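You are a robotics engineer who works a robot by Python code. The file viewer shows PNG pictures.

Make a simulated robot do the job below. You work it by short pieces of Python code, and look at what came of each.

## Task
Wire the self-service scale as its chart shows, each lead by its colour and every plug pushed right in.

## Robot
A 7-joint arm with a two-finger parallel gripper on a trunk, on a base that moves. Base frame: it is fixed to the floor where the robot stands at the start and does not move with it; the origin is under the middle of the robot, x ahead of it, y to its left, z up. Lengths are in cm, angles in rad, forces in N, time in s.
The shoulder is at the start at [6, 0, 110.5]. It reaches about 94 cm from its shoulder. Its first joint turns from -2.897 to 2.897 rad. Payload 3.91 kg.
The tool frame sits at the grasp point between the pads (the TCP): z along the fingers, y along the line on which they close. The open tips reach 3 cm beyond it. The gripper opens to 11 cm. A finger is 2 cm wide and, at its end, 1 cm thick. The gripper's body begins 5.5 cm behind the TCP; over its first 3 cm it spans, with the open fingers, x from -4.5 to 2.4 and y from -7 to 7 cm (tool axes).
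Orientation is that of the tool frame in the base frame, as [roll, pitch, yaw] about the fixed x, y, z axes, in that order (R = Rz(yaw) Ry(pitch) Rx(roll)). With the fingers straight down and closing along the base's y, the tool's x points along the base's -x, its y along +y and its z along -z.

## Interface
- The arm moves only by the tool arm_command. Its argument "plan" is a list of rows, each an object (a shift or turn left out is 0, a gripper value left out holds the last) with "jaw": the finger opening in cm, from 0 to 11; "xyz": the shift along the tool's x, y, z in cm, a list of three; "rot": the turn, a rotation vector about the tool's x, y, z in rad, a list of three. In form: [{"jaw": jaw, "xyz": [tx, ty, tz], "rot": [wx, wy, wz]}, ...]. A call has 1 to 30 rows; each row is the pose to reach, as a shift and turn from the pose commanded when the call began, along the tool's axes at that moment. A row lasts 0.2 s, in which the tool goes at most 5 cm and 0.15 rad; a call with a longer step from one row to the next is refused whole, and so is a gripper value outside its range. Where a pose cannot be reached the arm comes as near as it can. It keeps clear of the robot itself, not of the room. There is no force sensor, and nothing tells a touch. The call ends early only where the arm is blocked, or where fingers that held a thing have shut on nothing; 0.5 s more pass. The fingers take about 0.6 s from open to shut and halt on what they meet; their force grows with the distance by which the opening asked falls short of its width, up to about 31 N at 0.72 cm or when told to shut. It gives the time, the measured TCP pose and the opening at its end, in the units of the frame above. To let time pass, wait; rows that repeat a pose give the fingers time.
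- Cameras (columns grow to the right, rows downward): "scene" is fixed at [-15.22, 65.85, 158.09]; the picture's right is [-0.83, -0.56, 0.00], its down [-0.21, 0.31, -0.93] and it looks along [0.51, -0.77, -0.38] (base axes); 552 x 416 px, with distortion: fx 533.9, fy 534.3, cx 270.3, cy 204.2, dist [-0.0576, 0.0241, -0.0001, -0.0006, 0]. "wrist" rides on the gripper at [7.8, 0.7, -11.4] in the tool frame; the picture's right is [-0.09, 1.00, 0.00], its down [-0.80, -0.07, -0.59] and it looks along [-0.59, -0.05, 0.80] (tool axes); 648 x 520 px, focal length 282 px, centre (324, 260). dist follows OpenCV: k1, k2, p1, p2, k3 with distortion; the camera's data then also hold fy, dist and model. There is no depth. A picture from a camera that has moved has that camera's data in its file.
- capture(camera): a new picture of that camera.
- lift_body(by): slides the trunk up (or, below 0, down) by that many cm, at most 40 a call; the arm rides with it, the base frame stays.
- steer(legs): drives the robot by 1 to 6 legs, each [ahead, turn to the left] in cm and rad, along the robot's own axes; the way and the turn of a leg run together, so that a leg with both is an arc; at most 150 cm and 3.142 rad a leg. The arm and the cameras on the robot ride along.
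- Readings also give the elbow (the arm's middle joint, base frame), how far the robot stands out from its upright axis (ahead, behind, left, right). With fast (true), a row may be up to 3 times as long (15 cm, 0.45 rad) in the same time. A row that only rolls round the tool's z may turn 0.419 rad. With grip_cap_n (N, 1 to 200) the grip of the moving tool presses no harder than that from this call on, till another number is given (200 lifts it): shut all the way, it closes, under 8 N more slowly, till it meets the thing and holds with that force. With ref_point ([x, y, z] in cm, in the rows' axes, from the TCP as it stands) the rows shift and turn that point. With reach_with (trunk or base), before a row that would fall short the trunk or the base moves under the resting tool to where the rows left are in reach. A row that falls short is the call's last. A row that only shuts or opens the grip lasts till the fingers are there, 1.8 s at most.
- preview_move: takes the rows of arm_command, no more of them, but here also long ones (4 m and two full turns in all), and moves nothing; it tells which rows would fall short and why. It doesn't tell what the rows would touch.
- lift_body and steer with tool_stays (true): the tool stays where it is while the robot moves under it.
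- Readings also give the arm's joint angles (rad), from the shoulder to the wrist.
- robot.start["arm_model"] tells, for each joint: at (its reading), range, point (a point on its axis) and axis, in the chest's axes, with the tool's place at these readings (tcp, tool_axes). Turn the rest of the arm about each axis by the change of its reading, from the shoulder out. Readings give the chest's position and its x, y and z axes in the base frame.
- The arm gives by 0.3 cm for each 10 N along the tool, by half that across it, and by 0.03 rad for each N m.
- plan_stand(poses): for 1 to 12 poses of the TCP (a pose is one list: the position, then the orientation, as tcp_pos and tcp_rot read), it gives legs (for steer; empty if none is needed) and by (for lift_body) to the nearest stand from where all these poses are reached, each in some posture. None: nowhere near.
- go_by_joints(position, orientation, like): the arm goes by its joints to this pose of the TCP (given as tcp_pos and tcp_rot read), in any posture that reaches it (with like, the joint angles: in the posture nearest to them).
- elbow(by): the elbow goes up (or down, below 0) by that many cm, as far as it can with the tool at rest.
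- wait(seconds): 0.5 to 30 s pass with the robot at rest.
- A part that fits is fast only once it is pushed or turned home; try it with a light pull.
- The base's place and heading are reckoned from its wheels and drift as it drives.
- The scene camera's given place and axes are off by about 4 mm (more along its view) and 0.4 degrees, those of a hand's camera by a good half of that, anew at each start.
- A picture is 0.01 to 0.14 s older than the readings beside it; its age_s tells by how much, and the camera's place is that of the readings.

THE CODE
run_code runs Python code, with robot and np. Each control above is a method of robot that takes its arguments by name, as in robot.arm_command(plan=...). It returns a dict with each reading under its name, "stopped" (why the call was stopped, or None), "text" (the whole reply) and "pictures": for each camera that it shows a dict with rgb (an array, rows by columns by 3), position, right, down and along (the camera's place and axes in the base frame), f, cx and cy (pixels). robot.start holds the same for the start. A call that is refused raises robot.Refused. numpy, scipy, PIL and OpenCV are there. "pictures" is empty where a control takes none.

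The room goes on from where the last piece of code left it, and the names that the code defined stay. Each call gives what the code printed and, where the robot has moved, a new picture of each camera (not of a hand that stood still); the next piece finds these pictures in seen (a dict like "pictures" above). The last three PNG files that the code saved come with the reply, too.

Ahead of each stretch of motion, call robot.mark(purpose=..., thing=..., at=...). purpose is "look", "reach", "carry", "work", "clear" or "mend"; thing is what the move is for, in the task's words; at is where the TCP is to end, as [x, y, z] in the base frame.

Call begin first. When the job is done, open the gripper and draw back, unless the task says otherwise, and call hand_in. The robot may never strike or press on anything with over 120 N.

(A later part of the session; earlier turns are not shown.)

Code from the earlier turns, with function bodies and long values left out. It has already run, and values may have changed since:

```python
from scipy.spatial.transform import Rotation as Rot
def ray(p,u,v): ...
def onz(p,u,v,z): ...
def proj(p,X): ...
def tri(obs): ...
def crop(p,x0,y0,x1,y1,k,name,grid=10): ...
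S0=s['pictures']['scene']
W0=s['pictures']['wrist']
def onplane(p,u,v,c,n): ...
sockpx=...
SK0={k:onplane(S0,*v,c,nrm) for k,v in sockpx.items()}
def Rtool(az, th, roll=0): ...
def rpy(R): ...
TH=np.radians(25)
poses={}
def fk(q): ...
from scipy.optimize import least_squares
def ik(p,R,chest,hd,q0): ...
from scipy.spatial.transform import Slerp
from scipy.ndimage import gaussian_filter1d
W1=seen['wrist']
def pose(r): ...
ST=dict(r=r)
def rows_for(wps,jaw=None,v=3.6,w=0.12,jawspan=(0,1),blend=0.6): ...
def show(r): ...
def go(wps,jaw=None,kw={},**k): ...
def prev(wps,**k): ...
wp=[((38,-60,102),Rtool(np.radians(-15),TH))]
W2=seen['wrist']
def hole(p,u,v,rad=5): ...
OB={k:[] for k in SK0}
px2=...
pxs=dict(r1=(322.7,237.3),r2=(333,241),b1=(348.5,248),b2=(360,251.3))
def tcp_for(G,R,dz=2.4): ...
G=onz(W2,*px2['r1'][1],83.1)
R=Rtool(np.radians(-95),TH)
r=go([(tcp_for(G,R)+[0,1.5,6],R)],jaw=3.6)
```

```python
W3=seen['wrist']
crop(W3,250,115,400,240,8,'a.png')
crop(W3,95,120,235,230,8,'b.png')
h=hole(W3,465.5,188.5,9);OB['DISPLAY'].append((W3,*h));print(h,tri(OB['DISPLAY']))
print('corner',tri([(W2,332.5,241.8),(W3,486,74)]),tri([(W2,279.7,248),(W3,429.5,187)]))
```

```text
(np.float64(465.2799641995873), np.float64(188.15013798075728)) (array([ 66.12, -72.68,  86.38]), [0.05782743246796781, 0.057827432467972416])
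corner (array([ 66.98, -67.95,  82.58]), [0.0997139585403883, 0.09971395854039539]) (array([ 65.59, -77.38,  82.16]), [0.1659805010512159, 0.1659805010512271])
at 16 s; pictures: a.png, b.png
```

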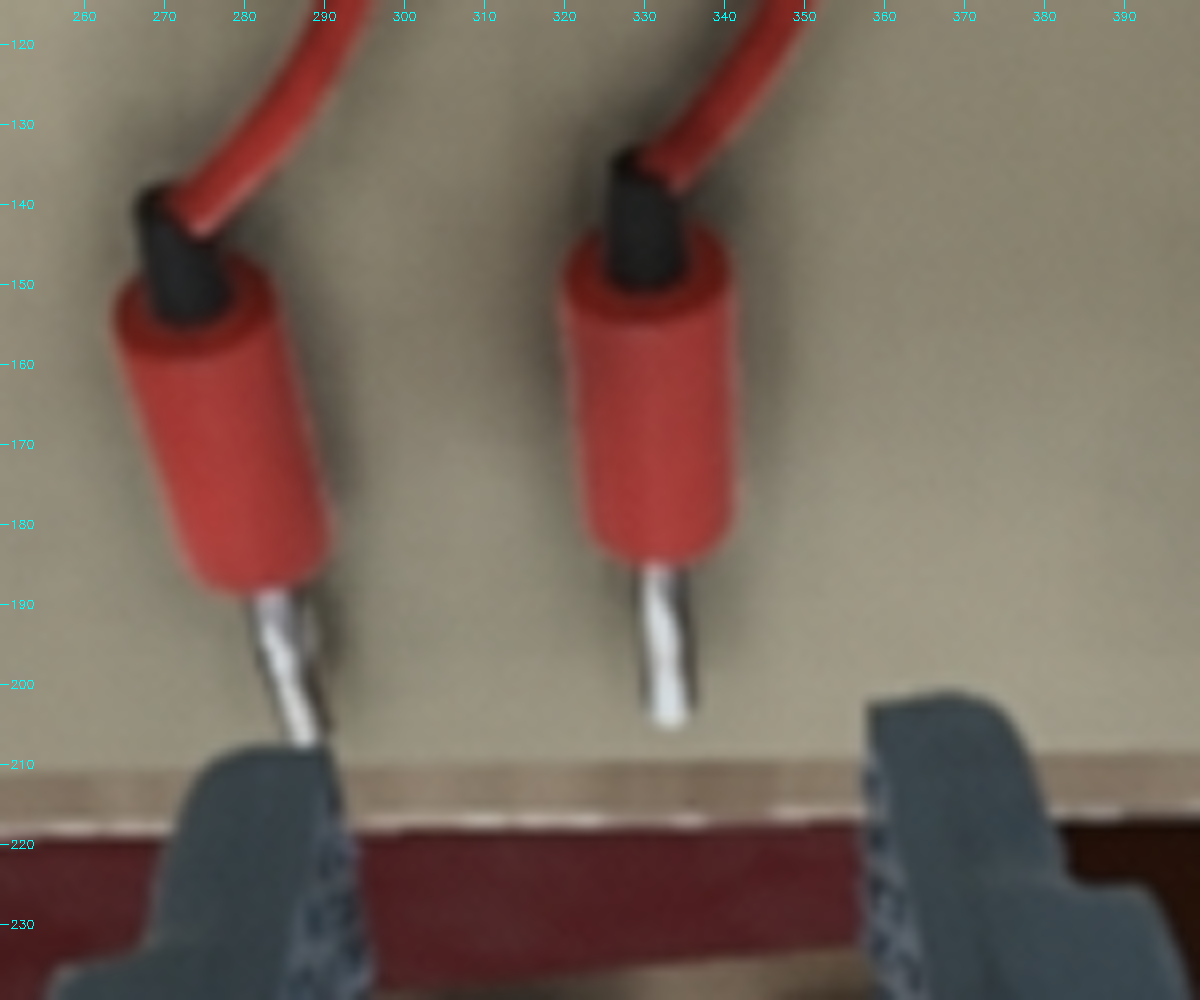

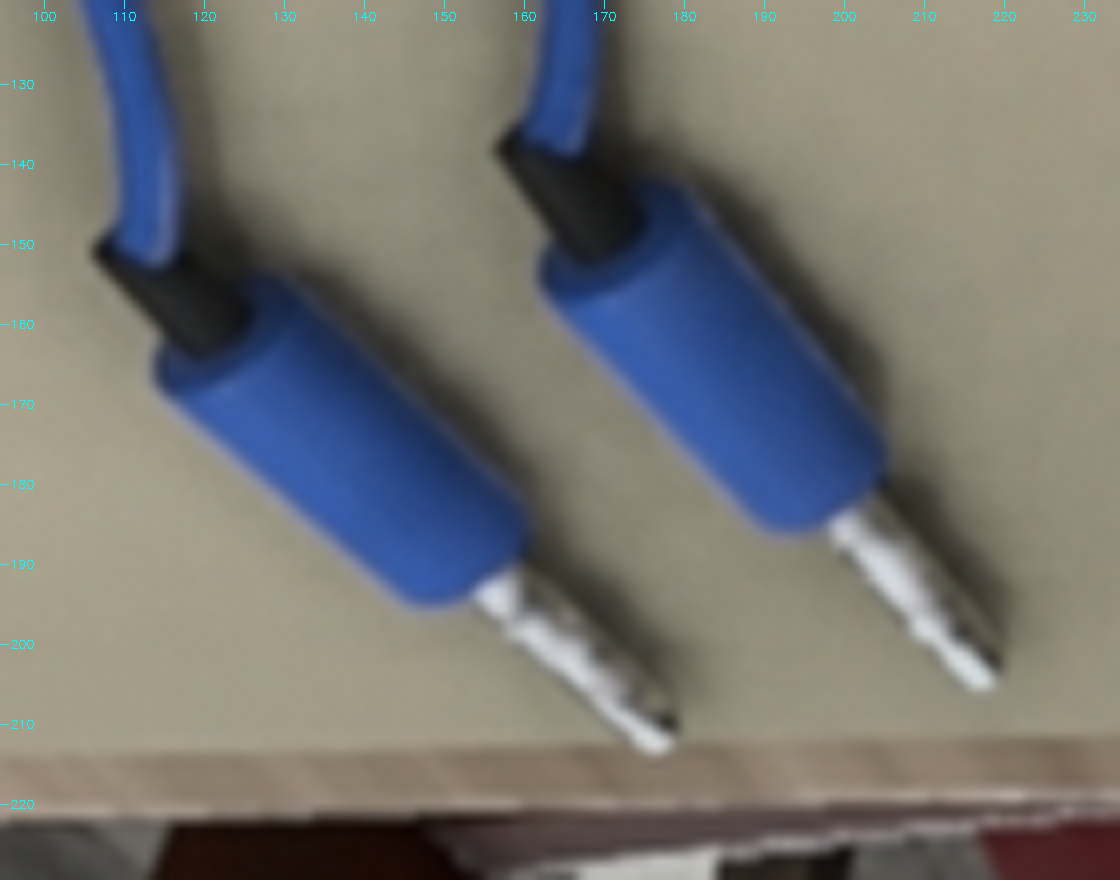

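```python
px3=dict(r1=((333.3,203.3),(331.3,163.6),(330.4,148.3),(332.2,179.5)),r2=(None,(277.3,167.2),(273.8,152.4),(282,183.5)),b1=((217,203.7),(183.5,164),(171,149.5),(197,179.7)),b2=((176.5,211.3),(137,174.7),(123,162),(152.5,189)))
px2b=dict(r1=((261.5,224.5),(295.8,218),(277.6,221.4)),r2=((250,209),(287,202),(267.4,205.4)),b1=((235.8,178.5),(275,164.4),(253.2,171.8)),b2=((213.3,156.2),(255.3,138.4),(232,147.7)))
for k in px3:
    if px3[k][0]: print(k,'tip',tri([(W2,*px2b[k][0]),(W3,*px3[k][0])]))
    print(k,'back',tri([(W2,*px2b[k][1]),(W3,*px3[k][2])]),'front',tri([(W2,*px2b[k][2]),(W3,*px3[k][3])]))
p,R=pose(r)
def intool(W,r):
    p,R=pose(r);d=dict(W)
    d['position']=R.T@(W['position']-p)
    for k in('right','down','along'): d[k]=R.T@W[k]
    return d
WT=intool(W3,r);print([np.round(WT[k],4).tolist() for k in('position','right','down','along')])
for y in(-5.5,-1.8,1.8,5.5): print(y,proj(WT,[[1,y,3],[-1,y,3],[0.9,y,3]]).tolist())
for (u,v,y) in ((290,207.5,-1.8),(358,202,1.8),(424.5,197.5,5.5),(421,228,5.5),(227,212,-5.5),(235.7,241,-5.5)):
    print(onplane(WT,u,v,np.array([0,y,0]),np.array([0,1.,0])),onplane(WT,u,v,np.array([0,0,3]),np.array([0,0,1.])))
X=onz(W3,330.4,148.3,83.1);print('diam',21.3/281.5*((X-W3['position'])@W3['along']))
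```

```text
r1 tip (array([ 57.38, -76.37,  83.02]), [0.08591070457249247, 0.08591070457249816])
r1 back (array([ 57.97, -70.86,  82.92]), [0.08656595702801582, 0.08656595702801814]) front (array([ 57.68, -73.75,  82.93]), [0.06454229971040278, 0.06454229971036513])
r2 back (array([ 54.17, -70.46,  82.93]), [0.0670901877195082, 0.06709018771950731]) front (array([ 53.84, -73.36,  82.92]), [0.08975009611353278, 0.08975009611351357])
b1 tip (array([ 47.9 , -74.48,  82.92]), [0.12173505064970039, 0.12173505064974369])
b1 back (array([ 47.64, -68.89,  82.9 ]), [0.10946362958903695, 0.1094636295890128]) front (array([ 47.73, -71.85,  82.84]), [0.041805175610914715, 0.041805175610902794])
b2 tip (array([ 44.05, -74.78,  82.9 ]), [0.07653536123235452, 0.07653536123237652])
b2 back (array([ 43.76, -69.21,  82.83]), [0.13417218394278616, 0.1341721839427937]) front (array([ 43.84, -72.11,  82.82]), [0.021380215143325568, 0.021380215143334682])
[[7.6591, 0.6753, -11.4537], [-0.0865, 0.9963, 0.0001], [-0.802, -0.0696, -0.5934], [-0.5911, -0.0514, 0.8049]]
-5.5 [[225.22895189025212, 210.28506450001072], [234.9216148319947, 240.17929036260645], [225.74771477901027, 211.88503914669747]]
-1.8 [[290.13762190044235, 205.06455499894085], [295.39375422225623, 235.6614936962058], [290.41915995211593, 206.70344115716304]]
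1.8 [[354.8209114977118, 199.86217251521433], [355.5550541755166, 231.1669194490288], [354.8602660342906, 201.54029836941484]]
5.5 [[422.9303717929172, 194.384228127692], [418.7944502456151, 226.4423845535974], [422.70847653933765, 196.1041719583622]]
[ 0.94 -1.8   2.82] [ 0.85 -1.83  3.  ]
[1.76 1.8  1.08] [0.86 1.97 3.  ]
[0.96 5.5  2.68] [0.81 5.61 3.  ]
[-0.87  5.5   2.59] [-1.12  5.64  3.  ]
[ 0.81 -5.5   3.16] [ 0.89 -5.43  3.  ]
[-1.1  -5.5   3.07] [-1.06 -5.47  3.  ]
diam 1.4152280331897353
at 16 s; pictures: none, as the robot has not moved
```

```python
RCT=np.stack([WT['right'],WT['down'],WT['along']],1);RCT=Rot.from_matrix(RCT).as_matrix();PCT=WT['position'].copy()
def camR(W): return Rot.from_matrix(np.stack([W['right'],W['down'],W['along']],1)).as_matrix()
CAL=np.zeros(6)
def cal(W,c=None):
    c=CAL if c is None else c
    R=camR(W);d=dict(W);d['position']=W['position']+R@c[:3];R=R@Rot.from_rotvec(c[3:]).as_matrix()
    d['right'],d['down'],d['along']=R.T;return d
def pj(W,X):
    X=np.atleast_2d(X)-W['position'];z=X@W['along'];return np.stack([W['cx']+W['f']*(X@W['right'])/z,W['cy']+W['f']*(X@W['down'])/z],1)
for k in px3:
    if px3[k][0]: OB[k+'tip']=[(W2,*px2b[k][0]),(W3,*px3[k][0])]
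    OB[k+'back']=[(W2,*px2b[k][1]),(W3,*px3[k][2])];OB[k+'front']=[(W2,*px2b[k][2]),(W3,*px3[k][3])]
crop(W2,205,200,255,255,16,'a.png',5);crop(W2,405,185,455,240,16,'b.png',5)
FO=[((290,207.5),(1,-1.8,3)),((358,202),(1,1.8,3)),((424.5,197.5),(1,5.5,3)),((421,228),(-1,5.5,3)),((227.3,212),(1,-5.5,3)),((235.7,241),(-1,-5.5,3))]
PX={}
def BA(verbose=True):
    global CAL
    keys=[k for k in OB if len(OB[k])>1];pics=[]
    for k in keys:
        for o in OB[k]:
            if not any(o[0] is w for w in pics): pics.append(o[0])
    idx={id(w):i for i,w in enumerate(pics)};n=len(pics)
    x0=np.r_[CAL,0,0,np.zeros(6*n),np.concatenate([tri(OB[k])[0] for k in keys])]
    def f(x):
        c=x[:6];res=[c[:3]/0.2,c[3:]/0.0035,x[6:8]/0.06];Wt=cal(WT,c)
        for uv,X in FO: res.append((pj(Wt,np.array(X)+[np.sign(X[0])*x[6],np.sign(X[1])*x[7],0])[0]-uv)/1.0)
        e=x[8:8+6*n].reshape(n,6);res+= [e[:,:3].ravel()/0.04,e[:,3:].ravel()/0.0015]
        Ws=[cal(w,c+e[i]) for i,w in enumerate(pics)];P=x[8+6*n:].reshape(-1,3)
        for j,k in enumerate(keys):
            for w,u,v in OB[k]: res.append((pj(Ws[idx[id(w)]],P[j])[0]-[u,v])/(0.3 if k in SK0 else 0.7))
        zz=np.array([P[j,2] for j,k in enumerate(keys) if k.endswith(('back','front'))]);res.append((zz-zz.mean())/0.03)
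        zz=np.array([P[j,2] for j,k in enumerate(keys) if k in SK0]);res.append((zz-zz.mean())/0.04)
        return np.concatenate(res)
    o=least_squares(f,x0,x_scale='jac');CAL=o.x[:6].copy()
    sd=np.sqrt(np.diag(np.linalg.inv(o.jac.T@o.jac)))
    for j,k in enumerate(keys):
        PX[k]=o.x[8+6*n+3*j:][:3]
        if verbose or k in SK0: print(k,PX[k],sd[8+6*n+3*j:][:3])
    print('CAL',CAL[:3],np.degrees(CAL[3:]),sd[:3],'rms',np.sqrt(2*o.cost/(len(o.fun)-len(x0))))
BA()
```

```text
DISPLAY [ 66.19 -72.82  86.16] [0.11 0.14 0.12]
r1tip [ 57.3  -76.48  82.87] [0.08 0.15 0.15]
r1back [ 57.89 -70.92  82.77] [0.07 0.1  0.09]
r1front [ 57.6  -73.83  82.77] [0.08 0.11 0.09]
r2back [ 54.04 -70.51  82.78] [0.07 0.09 0.09]
r2front [ 53.72 -73.45  82.78] [0.07 0.1  0.09]
b1tip [ 47.74 -74.54  82.84] [0.08 0.1  0.12]
b1back [ 47.46 -68.93  82.78] [0.08 0.08 0.09]
b1front [ 47.56 -71.85  82.77] [0.08 0.09 0.09]
b2tip [ 43.87 -74.81  82.83] [0.09 0.09 0.11]
b2back [ 43.58 -69.24  82.77] [0.09 0.08 0.09]
b2front [ 43.66 -72.1   82.77] [0.09 0.08 0.09]
CAL [-0.07 -0.08 -0.12] [ 0.01 -0.05 -0.11] [0.06 0.05 0.11] rms 0.5629103930426278
at 16 s; pictures: a.png, b.png
```

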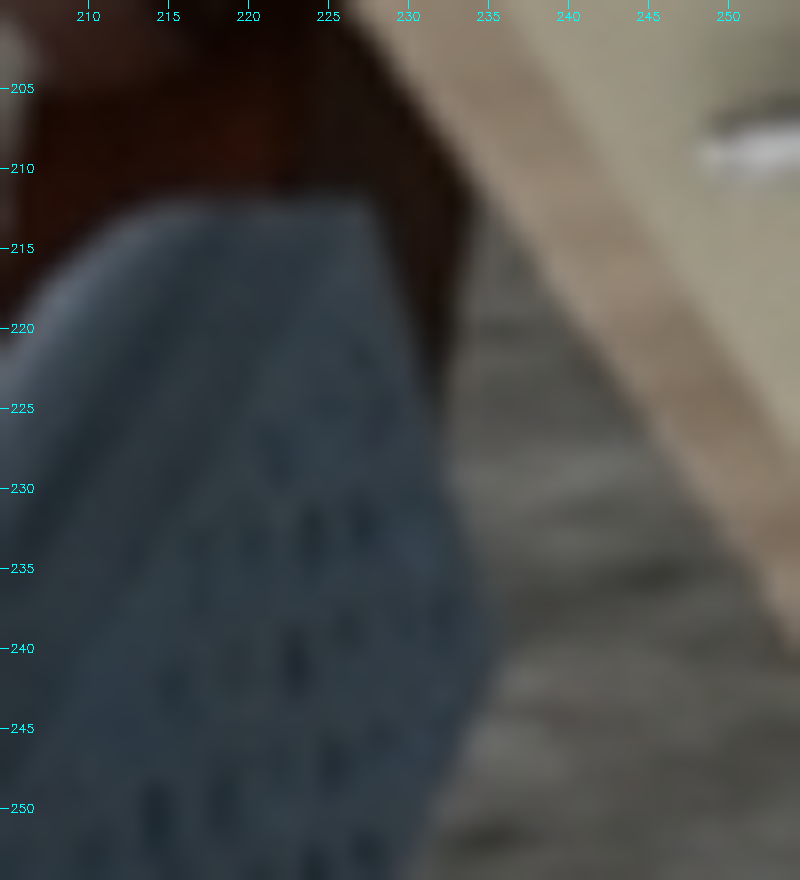

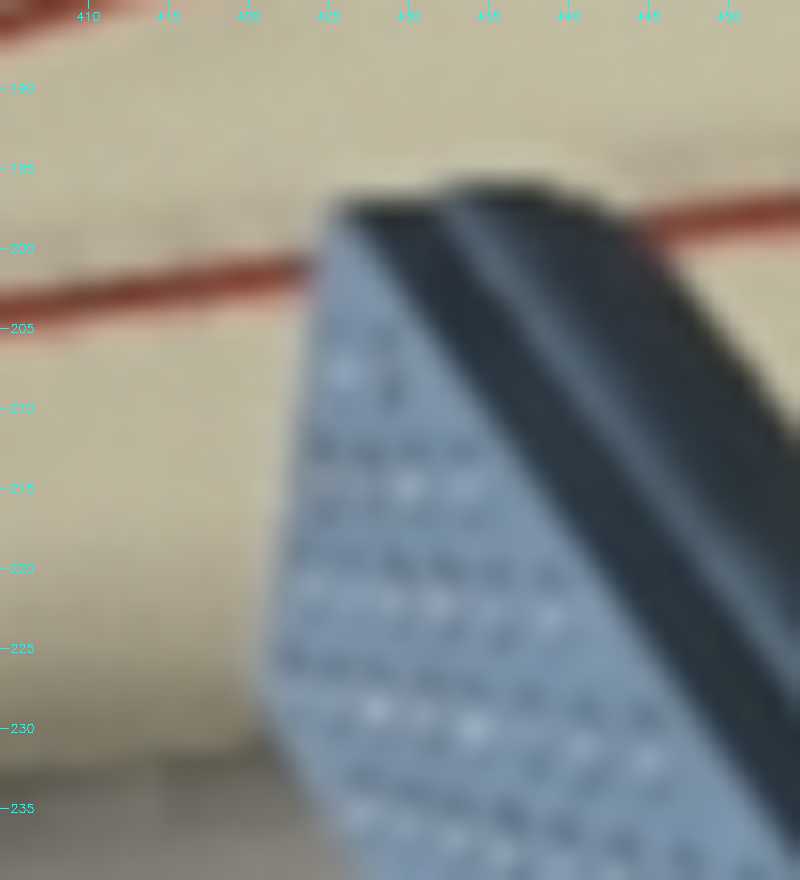

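```python
for W,p in ((W0,[5.63,-30.9,126.18]),(W1,[7.85,-64.07,116.05]),(W2,[37.98,-59.78,101.87]),(W3,r['tcp_pos'])):
    R=camR(W)@RCT.T;print(R.T@(W['position']-p),np.round(rpy(R),4).tolist())
print(r['text'])
c=robot.capture(camera='wrist');print(c['text'],c['pictures']['wrist']['position'],W3['position'])
def fkw(r):
    a,b,_,_=fk(np.array(r['joint angles']));Rc=np.array(r['chest axes']).T;return Rc@a+r['chest position'],Rc@b
print(fkw(r)[0],rpy(fkw(r)[1]).tolist())
```

```text
[  7.7    0.66 -11.33] [-3.141, 0.0017, 3.1405]
[  7.81   0.69 -11.45] [3.1405, 0.0007, 2.9561]
[  7.58   0.5  -11.37] [-3.1395, 0.4347, 2.8824]
[  7.66   0.68 -11.45] [-3.138, 0.439, 1.482]
time_s: 15.8
tcp_pos: [57.47, -69.65, 91.42]
tcp_rot: [-3.138, 0.439, 1.482]
finger_gap: 3.6
joint angles: [-0.222, 0.733, -0.84, 1.73, 0.232, 0.654, 0.895]
elbow: [41.48, -35.4, 126.93]
joints allow a turn about the tool's z of: [2.793, -4.712]
trunk travel left (down, up): [-45.0, 16.0]
robot x, y, heading: [8.26, -32.45, -0.183]
stands out: [61.2, 25.0, 25.8, 29.7]
chest position: [7.81, -32.62, 100.45]
chest axes: [[0.9831, -0.183, 0.0], [0.183, 0.9831, -0.0001], [0.0, 0.0001, 1.0]]
taken [ 59.23 -57.96  98.53] [ 59.23 -57.96  98.53]
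[ 57.5  -69.69  91.4 ] [-3.1386048708543672, 0.43796858464859056, 1.483957268474998]
at 16 s; pictures: none, as the robot has not moved
```

```python
PCT=np.array([7.75,0.67,-11.4]);WT['position']=PCT.copy()
BA(False)
def best(r,W):
    p1,R1=pose(r);p2,R2=fkw(r);R3=camR(W)@RCT.T;p3=W['position']-R3@PCT
    return 0.4*p1+0.25*p2+0.35*p3,Rot.from_matrix([R1,R2,R3]).mean().as_matrix()
def snap(gain=0.6,n=1):
    Ws=[robot.capture(camera='wrist')['pictures']['wrist'] for _ in range(n)];W=dict(Ws[-1])
    if n>1: W['rgb']=np.mean([w['rgb'] for w in Ws],0).round().astype(np.uint8)
    p,R=best(ST['r'],W);W['tp'],W['tR']=p,R;W['position']=p+R@PCT;W['right'],W['down'],W['along']=(R@RCT).T
    e=Rot.from_matrix(R@ST['R'].T).as_rotvec();print(' best',p,'err',p-ST['p'],np.degrees(e))
    ST['p']=ST['p']+gain*(p-ST['p']);ST['R']=Rot.from_rotvec(gain*e).as_matrix()@ST['R']
    return W
_=snap()
ZA=PX['r1back'][2];print(ZA,PX['r1back'],PX['r1front'])
def grasp_pose(C,az,h=0.18,fw=0.15):
    R=Rtool(az,TH);f=np.array([np.cos(az),np.sin(az),0]);return np.array(C)+fw*f-[0,0,h]-3*R[:,2],R
C=(PX['r1back']+PX['r1front'])/2;d=PX['r1tip']-PX['r1back'];az=np.arctan2(d[1],d[0]);print(C,np.degrees(az))
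gp=grasp_pose(C,az)
robot.mark(purpose="reach",thing="red lead's first plug",at=gp[0].tolist())
r=go([(gp[0]+[0,0,2],gp[1]),gp],jaw=2.8,v=2)
W4=snap()
crop(W4,260,150,400,290,7,'a.png')
print(pj(cal(W4),[PX['r1back'],PX['r1front'],PX['r1tip']]))
```

```text
DISPLAY [ 66.17 -72.82  86.29] [0.11 0.14 0.12]
CAL [-0.05  0.02 -0.12] [ 0.01 -0.08 -0.12] [0.06 0.05 0.11] rms 0.5640513726382037
 best [ 57.48 -69.68  91.45] err [-0.17 -0.06  0.17] [-0.12  0.19 -0.13]
82.89757531520753 [ 57.89 -70.93  82.9 ] [ 57.6  -73.83  82.9 ]
[ 57.74 -72.38  82.9 ] -96.06588826383138
t 17.2 tcp [ 57.9  -71.23  85.39] err [ 0.04  0.04 -0.05] roterr(deg) [ 0.24 -0.11  0.33] gap 2.77 q [-0.134, 0.84, -0.759, 1.712, 0.29, 0.559, 0.883] stopped None
 best [ 57.86 -71.31  85.41] err [-0.   -0.04 -0.03] [ 0.19 -0.09  0.23]
[[323.05 204.78]
 [326.97 235.57]
 [329.32 258.01]]
at 17 s; pictures: scene, wrist, a.png
```

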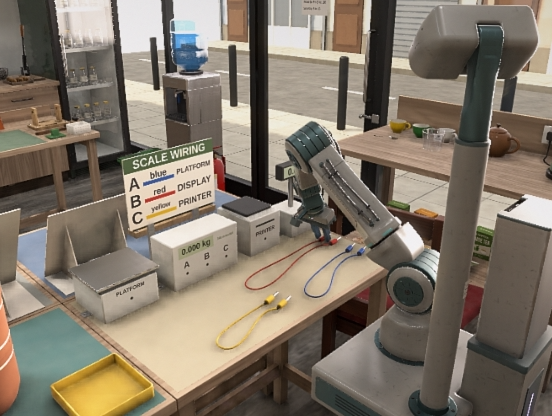

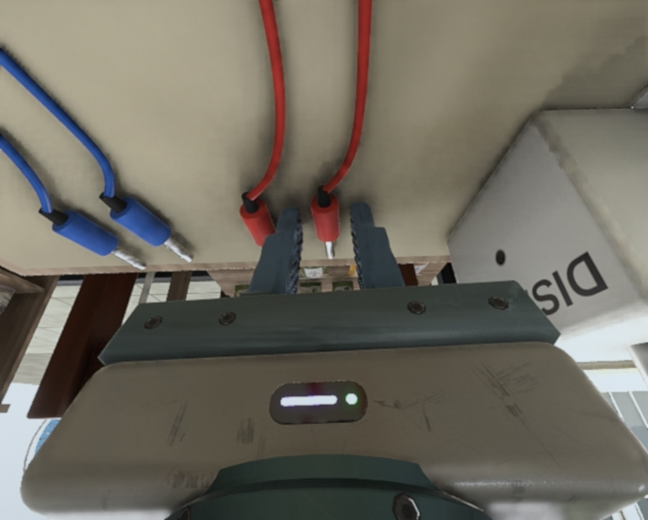

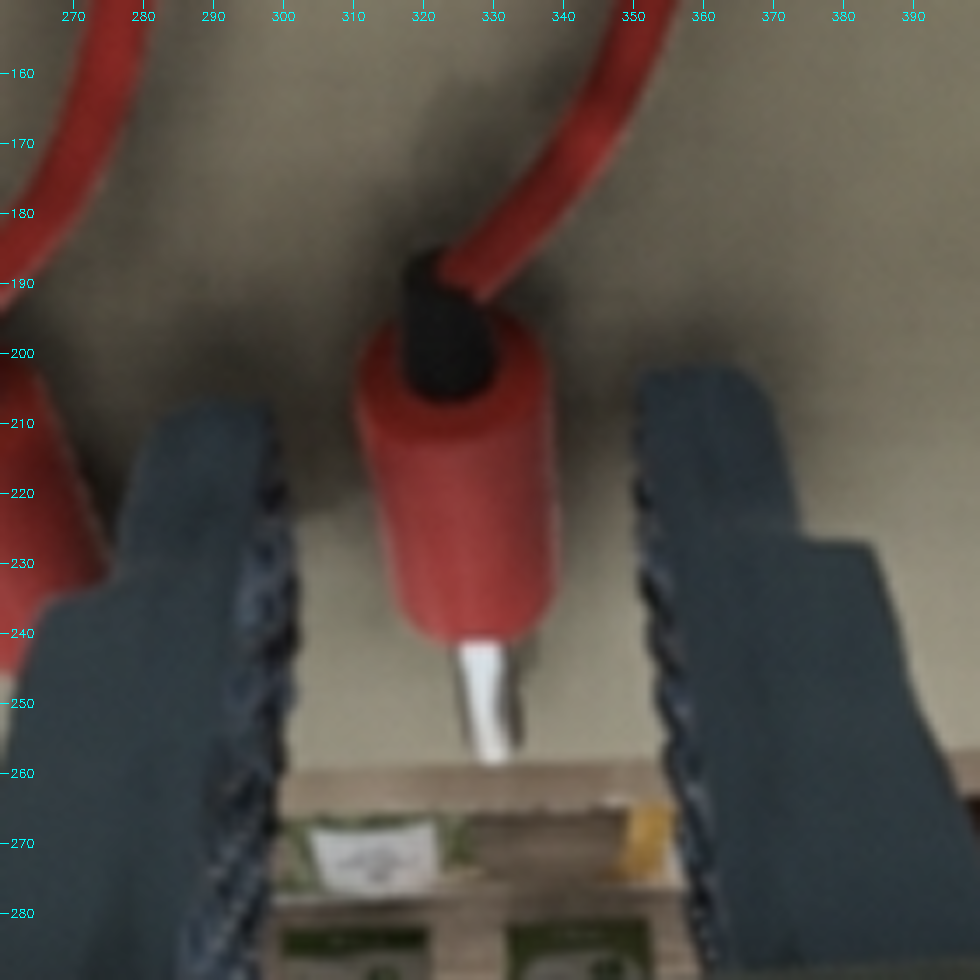

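```python
OB['r1back'].append((W4,324.4,203));OB['r1tip'].append((W4,329.7,255.5));OB['r1front'].append((W4,327.5,232.7))
h=hole(W4,501,257,11);OB['DISPLAY'].append((W4,*h))
BA(False);print(PX['r1back'],PX['r1front'],PX['r1tip'])
print('corner z',(W4['tp']+W4['tR']@[1,0,3])[2])
def jaw(j,**k):
    r=robot.arm_command(plan=[{'jaw':j}],**k);ST['r']=r;ST['jaw']=j;show(r);return r
r=jaw(0)
W5=snap(n=3);crop(W5,260,150,400,290,7,'a.png')
```

```text
DISPLAY [ 66.24 -72.87  86.21] [0.08 0.12 0.09]
CAL [-0.05  0.04 -0.18] [ 0.04 -0.06 -0.08] [0.05 0.05 0.11] rms 0.633531778469878
[ 57.95 -70.96  82.81] [ 57.64 -73.82  82.8 ] [ 57.33 -76.53  82.86]
corner z 82.26842972352537
t 17.7 tcp [ 57.9  -71.24  85.36] err [ 0.04  0.05 -0.06] roterr(deg) [ 0.12 -0.05  0.19] gap 1.34 q [-0.134, 0.84, -0.757, 1.712, 0.29, 0.559, 0.883] stopped None
 best [ 57.87 -71.3   85.38] err [ 0.01 -0.   -0.04] [ 0.11 -0.04  0.12]
at 18 s; pictures: scene, wrist, a.png
```

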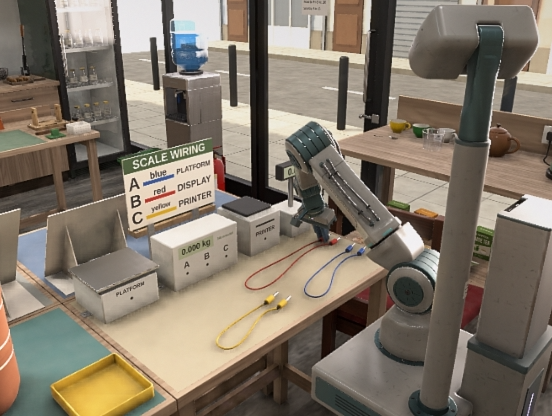

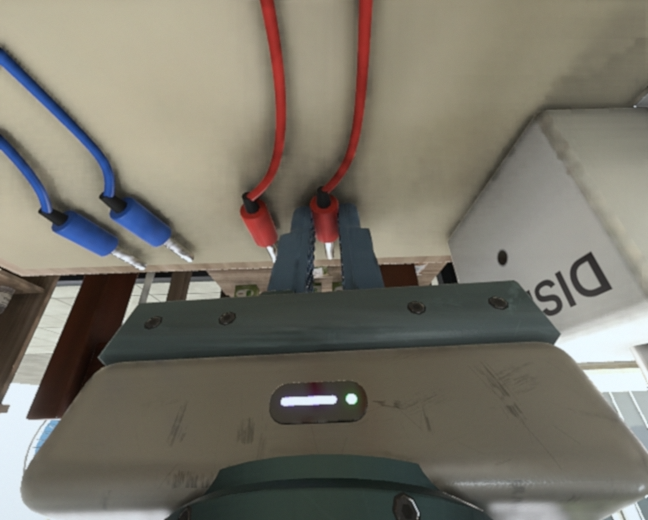

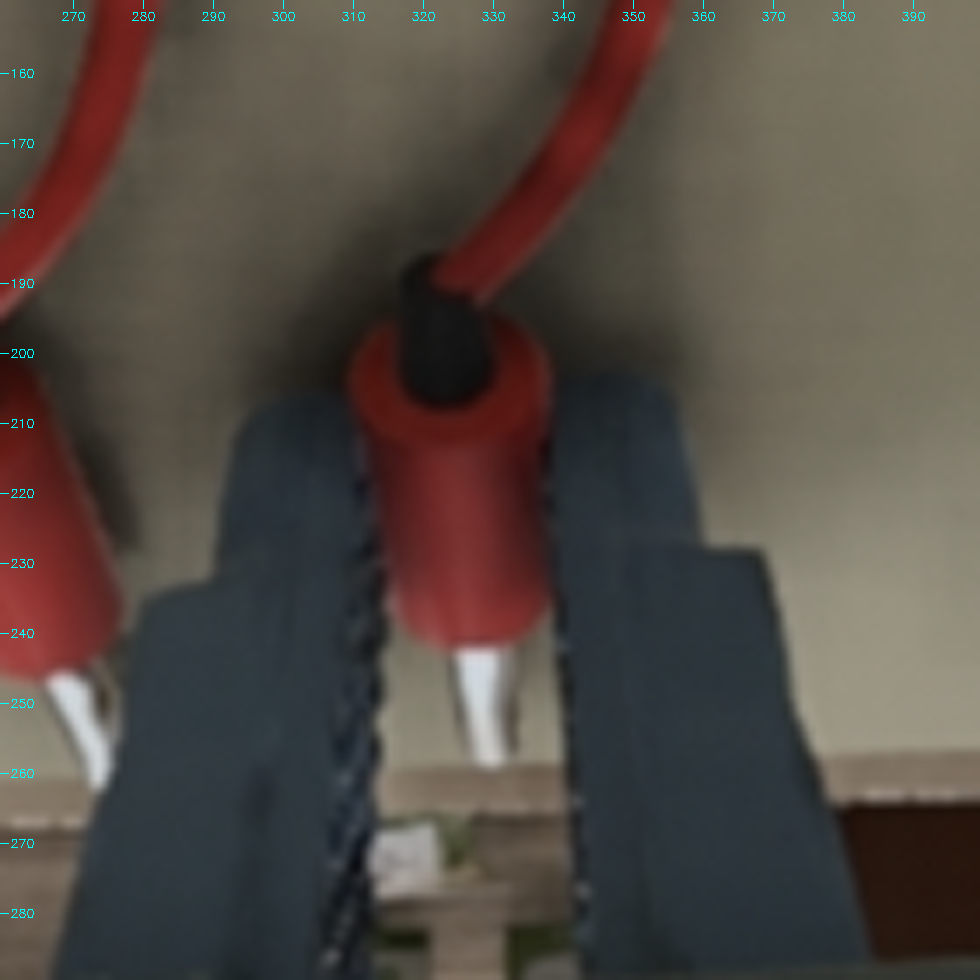

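```python
ZA=82.81;ZS=86.2
SK={k:onz(cal(W2),*OB[k][0][1:],ZS) for k in OB if k in SK0 and OB[k]}
print(SK)
pts=np.array(list(SK.values()));d=np.linalg.svd(pts-pts.mean(0))[2][0];N=np.array([d[1],-d[0],0]);N*=np.sign(N[0]);AZ=np.arctan2(N[1],N[0]);print(np.degrees(AZ))
def plug_in_tool(W,back,tip):
    w=cal(W);b=onz(w,*back,ZA);t=onz(w,*tip,ZA)
    return W['tR'].T@(b-W['tp']),W['tR'].T@(t-W['tp'])
PB,PTIP=plug_in_tool(W5,(323.7,203.4),(329.2,256.2));print(PB,PTIP,np.linalg.norm(PB-PTIP))
def at_sock(k,d,dz=0,dl=0,th=None):
    R=Rtool(AZ,TH if th is None else th);return SK[k]-d*N+[0,0,dz]+dl*np.array([-N[1],N[0],0])-R@PTIP,R
p0,R0=ST['p'],ST['R']
wp=[(p0+[-0.3,0.5,4],R0),(np.array([58,-52,93.]),Rtool(np.radians(-55),TH)),at_sock('B',5,1.2),at_sock('B',3)]
prev(wp)
robot.mark(purpose="carry",thing="red lead's first plug to socket B",at=at_sock('B',-2.7)[0].tolist())
r=go(wp,v=3)
W6=snap(n=3);crop(W6,260,170,400,300,7,'a.png')
crop(r['pictures']['scene'] if r['pictures'] else robot.capture(camera='scene')['pictures']['scene'],150,190,410,370,5,'b.png')
print(pj(cal(W6),SK['B']))
```

```text
{'A': array([ 74.78, -26.41,  86.2 ]), 'B': array([ 73.54, -33.35,  86.2 ]), 'C': array([ 72.26, -40.29,  86.2 ]), 'PRINTER': array([ 69.39, -56.1 ,  86.2 ]), 'DISPLAY': array([ 66.31, -72.86,  86.2 ])}
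-10.344885351512177
[1.46 0.03 2.15] [-3.67 -0.03  4.52] 5.646873770351345
every row is in reach
t 21.6 tcp [ 65.49 -31.77  88.48] err [ 0.04  0.07 -0.27] roterr(deg) [ 0.06 -0.11 -0.42] gap 1.34 q [-0.492, 0.457, -0.272, 2.068, 0.024, 0.209, 0.251] stopped None
 best [ 65.46 -31.79  88.55] err [ 0.01  0.05 -0.2 ] [ 0.08 -0.09 -0.4 ]
[[331.63 276.72]]
at 22 s; pictures: scene, wrist, a.png, b.png
```

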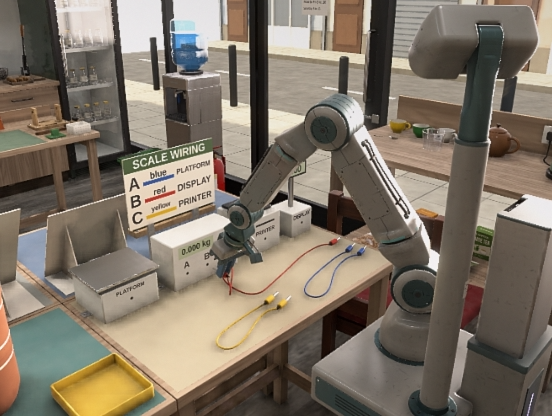

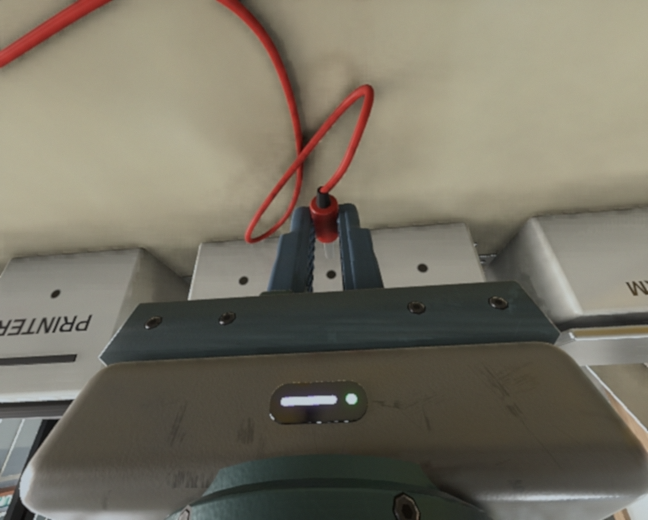

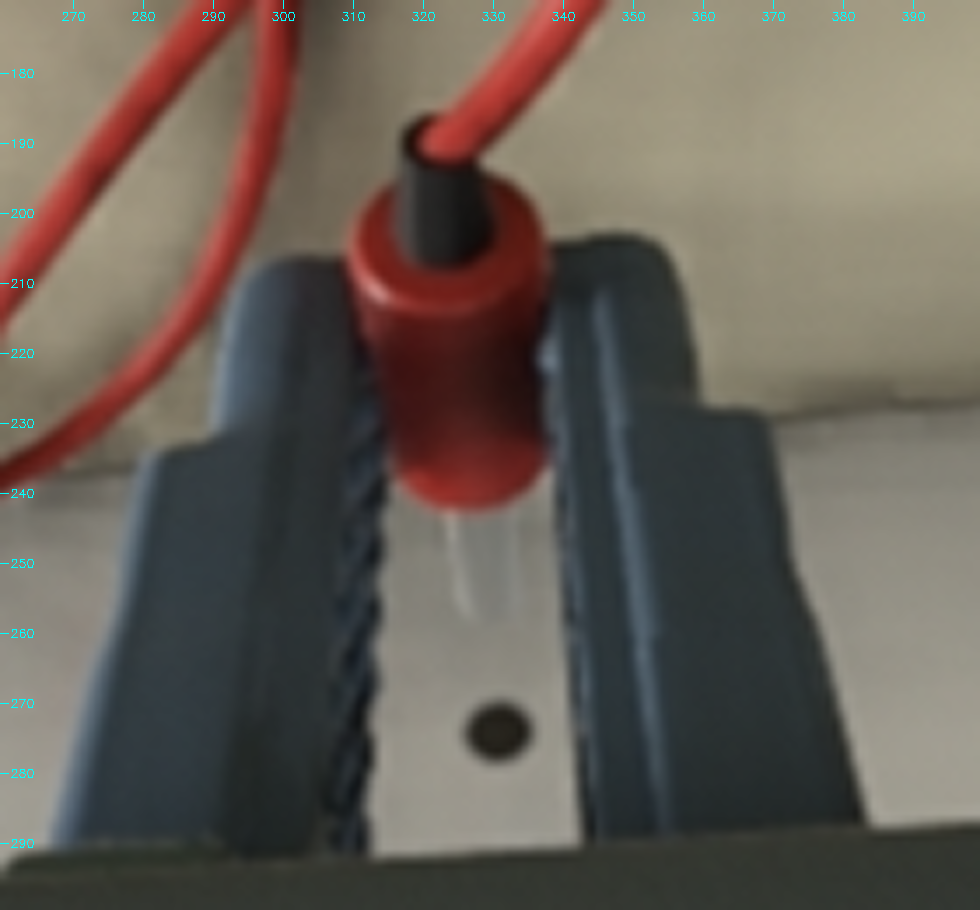

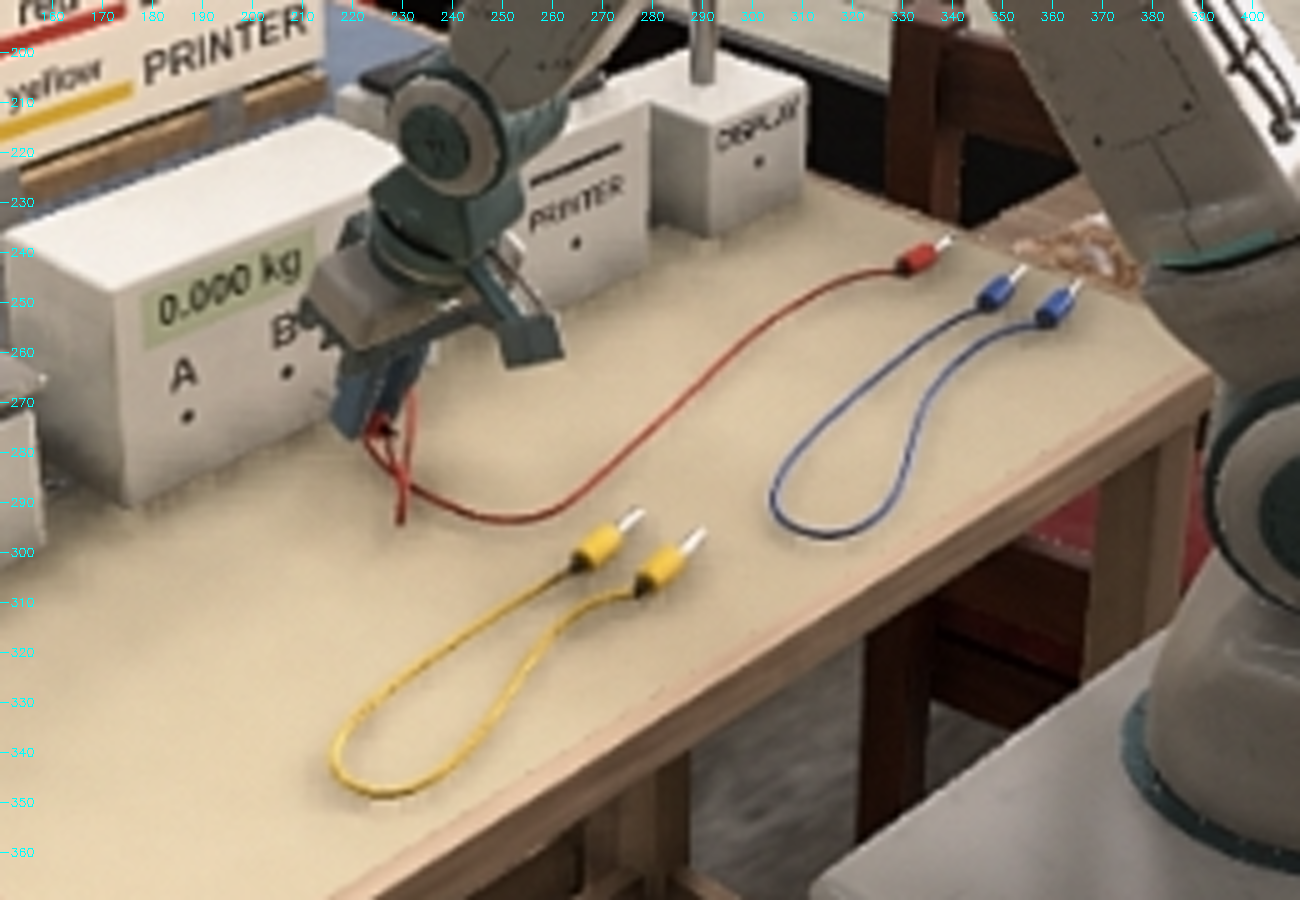

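```python
for k,uv in dict(PRINTER=(56,293),C=(243,280),B=(331,274),A=(423,268)).items():
    h=hole(W6,*uv,9);OB[k].append((W6,*h));print(k,np.array(h))
BA(False);print(PX['r1back'])
for k in SK: SK[k]=PX[k].copy()
pts=np.array(list(SK.values()));d=np.linalg.svd(pts-pts.mean(0))[2][0];N=np.array([d[1],-d[0],0]);N*=np.sign(N[0]);AZ=np.arctan2(N[1],N[0]);print(np.degrees(AZ),pts@N,np.linalg.norm(np.diff(pts,axis=0),axis=1))
ZA=PX['r1back'][2]
PB,PTIP=plug_in_tool(W5,(323.7,203.4),(329.2,256.2));print(PB,PTIP)
L=np.array([-N[1],N[0],0]);UP=np.array([0,0,1.])
def rel(W,k,uv):
    H=onplane(cal(W),*uv,SK[k],N);t=W['tp']+W['tR']@PTIP;e=H-t;print('hole-tip (ahead,left,up)',np.array([e@N,e@L,e[2]]),'hole',H);return e
e=rel(W6,'B',OB['B'][-1][1:])
```

```text
PRINTER [ 55.15 293.48]
C [243.1  280.25]
B [330.81 274.09]
A [422.13 267.6 ]
A [ 74.43 -26.4   86.18] [0.2  0.07 0.09]
B [ 73.19 -33.33  86.19] [0.15 0.07 0.09]
C [ 71.96 -40.24  86.19] [0.12 0.08 0.08]
PRINTER [ 69.18 -56.02  86.19] [0.1  0.09 0.08]
DISPLAY [ 66.25 -72.81  86.2 ] [0.07 0.1  0.08]
CAL [-0.08  0.05 -0.23] [ 0.06  0.05 -0.23] [0.04 0.04 0.08] rms 0.639513339036231
[ 57.94 -70.92  82.82]
-9.990555808665226 [77.88 77.87 77.85 77.85 77.88] [ 7.04  7.02 16.02 17.04]
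[1.47 0.02 2.14] [-3.67 -0.02  4.51]
hole-tip (ahead,left,up) [ 2.65 -0.07  0.12] hole [ 73.2  -33.31  86.14]
at 22 s; pictures: none, as the robot has not moved
```

```python
def nudge(a=0,l=0,u=0,R=None,v=1.0,**k):
    R=ST['R'] if R is None else R
    t=ST['p']+ST['R']@PTIP+a*N+l*L+u*UP
    return go([(t-R@PTIP,R)],v=v,**k)
r=nudge(1.85,-0.07,0.14,R=Rtool(AZ,TH))
W7=snap(n=3);crop(W7,300,225,360,285,16,'a.png',5)
h=hole(W7,*pj(cal(W7),SK['B'])[0],8);print(h);e=rel(W7,'B',h)
hs={k:hole(W7,*pj(cal(W7),SK[k])[0],9) for k in('A','C')};print(hs,[onplane(cal(W7),*hs[k],SK[k],N)-SK[k] for k in hs])
```

```text
t 22.6 tcp [ 67.27 -32.08  88.55] err [ 0.01  0.17 -0.22] roterr(deg) [-0.37 -0.15  0.17] gap 1.34 q [-0.456, 0.485, -0.248, 2.011, 0.023, 0.232, 0.223] stopped None
 best [ 67.26 -32.14  88.6 ] err [-0.    0.11 -0.17] [-0.39 -0.17  0.23]
(np.float64(328.95476693329783), np.float64(262.46314003957895))
hole-tip (ahead,left,up) [ 0.81 -0.07  0.07] hole [ 73.2  -33.27  86.15]
{'A': (np.float64(426.76798927190976), np.float64(256.32482448528833)), 'C': (np.float64(234.54261496362545), np.float64(267.88006407261565))} [array([ 0.01,  0.05, -0.08]), array([ 0.01,  0.08, -0.04])]
at 23 s; pictures: scene, wrist, a.png
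```

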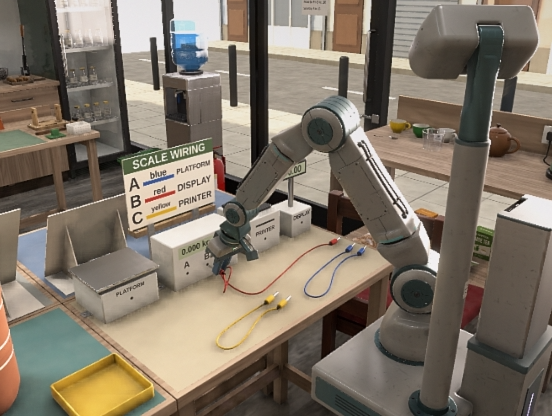

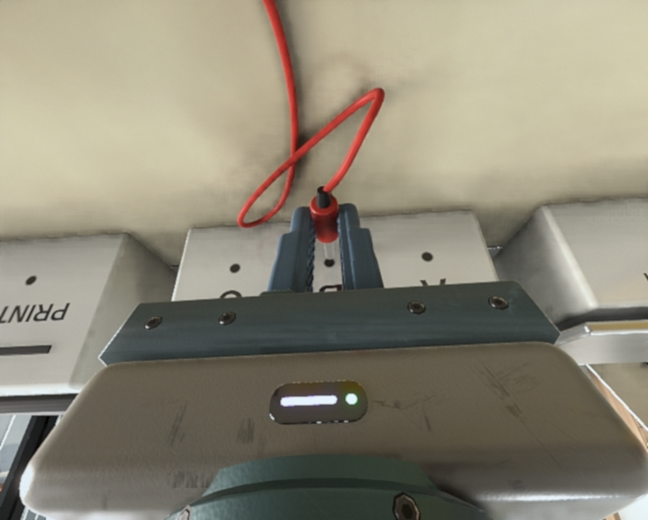

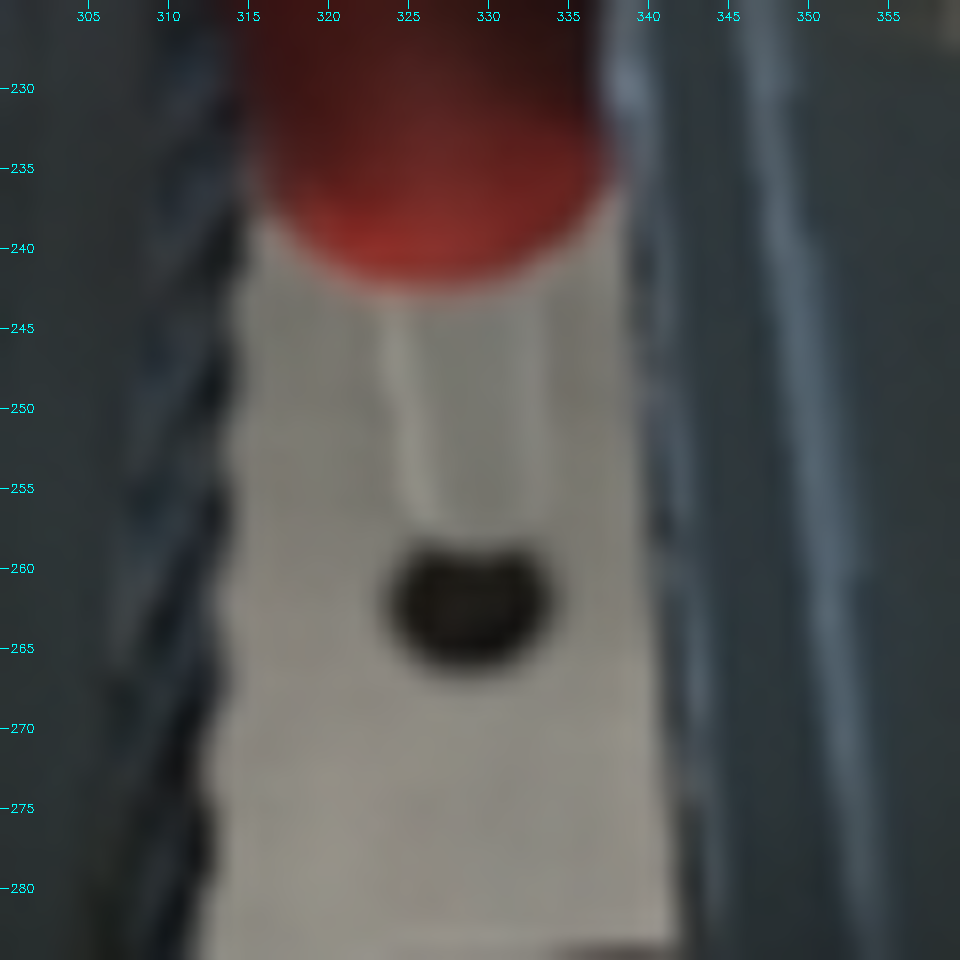

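```python
robot.mark(purpose="work",thing="push red plug into socket B",at=at_sock('B',-2.7)[0].tolist())
def push(steps,v=0.6,**k):
    return go([(ST['p']+a*N+l*L+u*UP,ST['R']) for a,l,u in steps],v=v,blend=0,**k)
r=push([(0.4,-0.07,0.05),(1.6,-0.07,0.05)])
W8=snap(n=3);crop(W8,290,180,370,280,10,'a.png',5)
def prog(W,k,others):
    t=W['tp']+W['tR']@PTIP;e=SK[k]-t;print('by pose hole-tip',np.array([e@N,e@L,e[2]]))
    for o in others:
        h=hole(W,*pj(cal(W),SK[o])[0],10);d=onz(cal(W),*h,SK[o][2])-SK[o];print(o,np.array(h),'offs',d@N,d@L)
prog(W8,'B',['A','C'])
```

```text
t 23.7 tcp [ 68.89 -32.55  88.71] err [ 0.07 -0.02 -0.01] roterr(deg) [-0.14 -0.05  0.15] gap 1.34 q [-0.429, 0.511, -0.23, 1.958, 0.028, 0.257, 0.209] stopped None
 best [ 68.83 -32.52  88.7 ] err [ 0.    0.   -0.02] [-0.12 -0.11  0.16]
by pose hole-tip [-0.8  -0.02  0.01]
A [433.67 243.5 ] offs -0.09396369084910335 -0.01378314599460395
C [227.98 256.12] offs -0.05872050197810565 0.10701159709708744
at 24 s; pictures: scene, wrist, a.png
```

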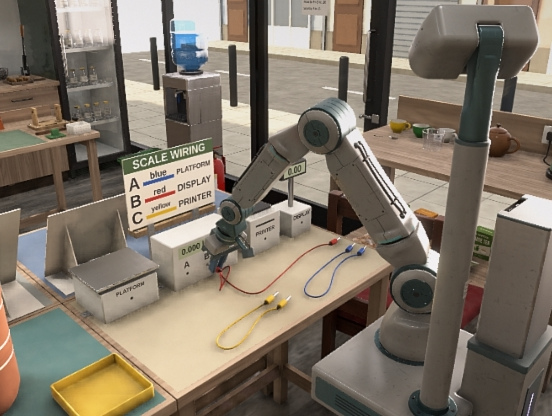

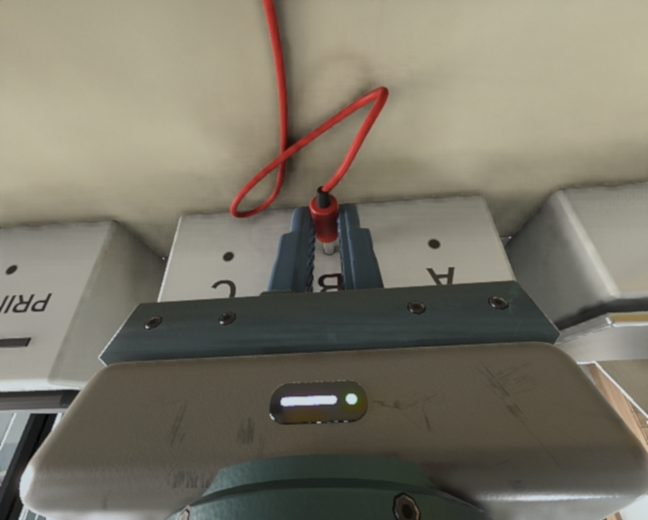

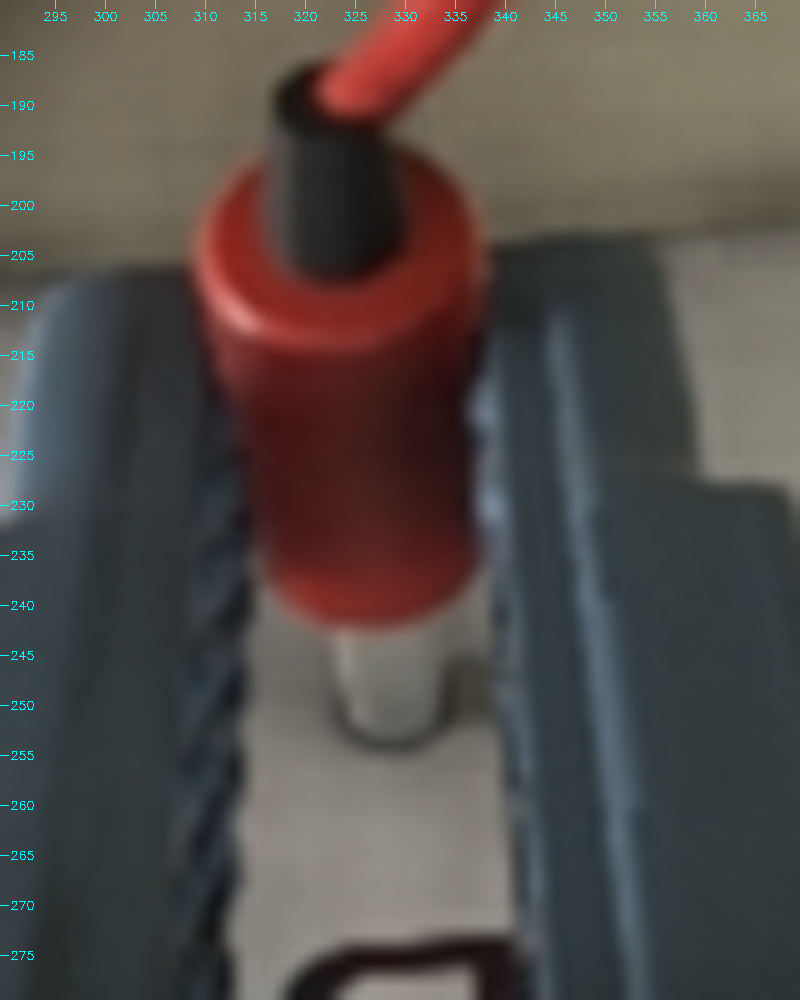

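```python
r=push([(2.2,0,0)],v=0.5)
W9=snap(gain=0,n=3);crop(W9,290,170,370,270,10,'a.png',5)
prog(W9,'B',['A','C']);print('lag',(ST['p']-W9['tp'])@N)
```

```text
t 25.2 tcp [ 70.76 -32.88  88.66] err [-0.23  0.03 -0.05] roterr(deg) [ 0.06  0.46 -0.09] gap 1.34 q [-0.4, 0.55, -0.213, 1.878, 0.035, 0.304, 0.197] stopped None
 best [ 70.79 -32.9   88.72] err [-0.2   0.01  0.02] [ 0.05  0.47 -0.12]
by pose hole-tip [-2.78  0.02  0.03]
A [442.32 226.38] offs -0.05220745604663325 -0.0565253019456939
C [216.68 241.03] offs -0.045286890282155504 0.08236170385572389
lag 0.19522395717753532
at 25 s; pictures: scene, wrist, a.png
```

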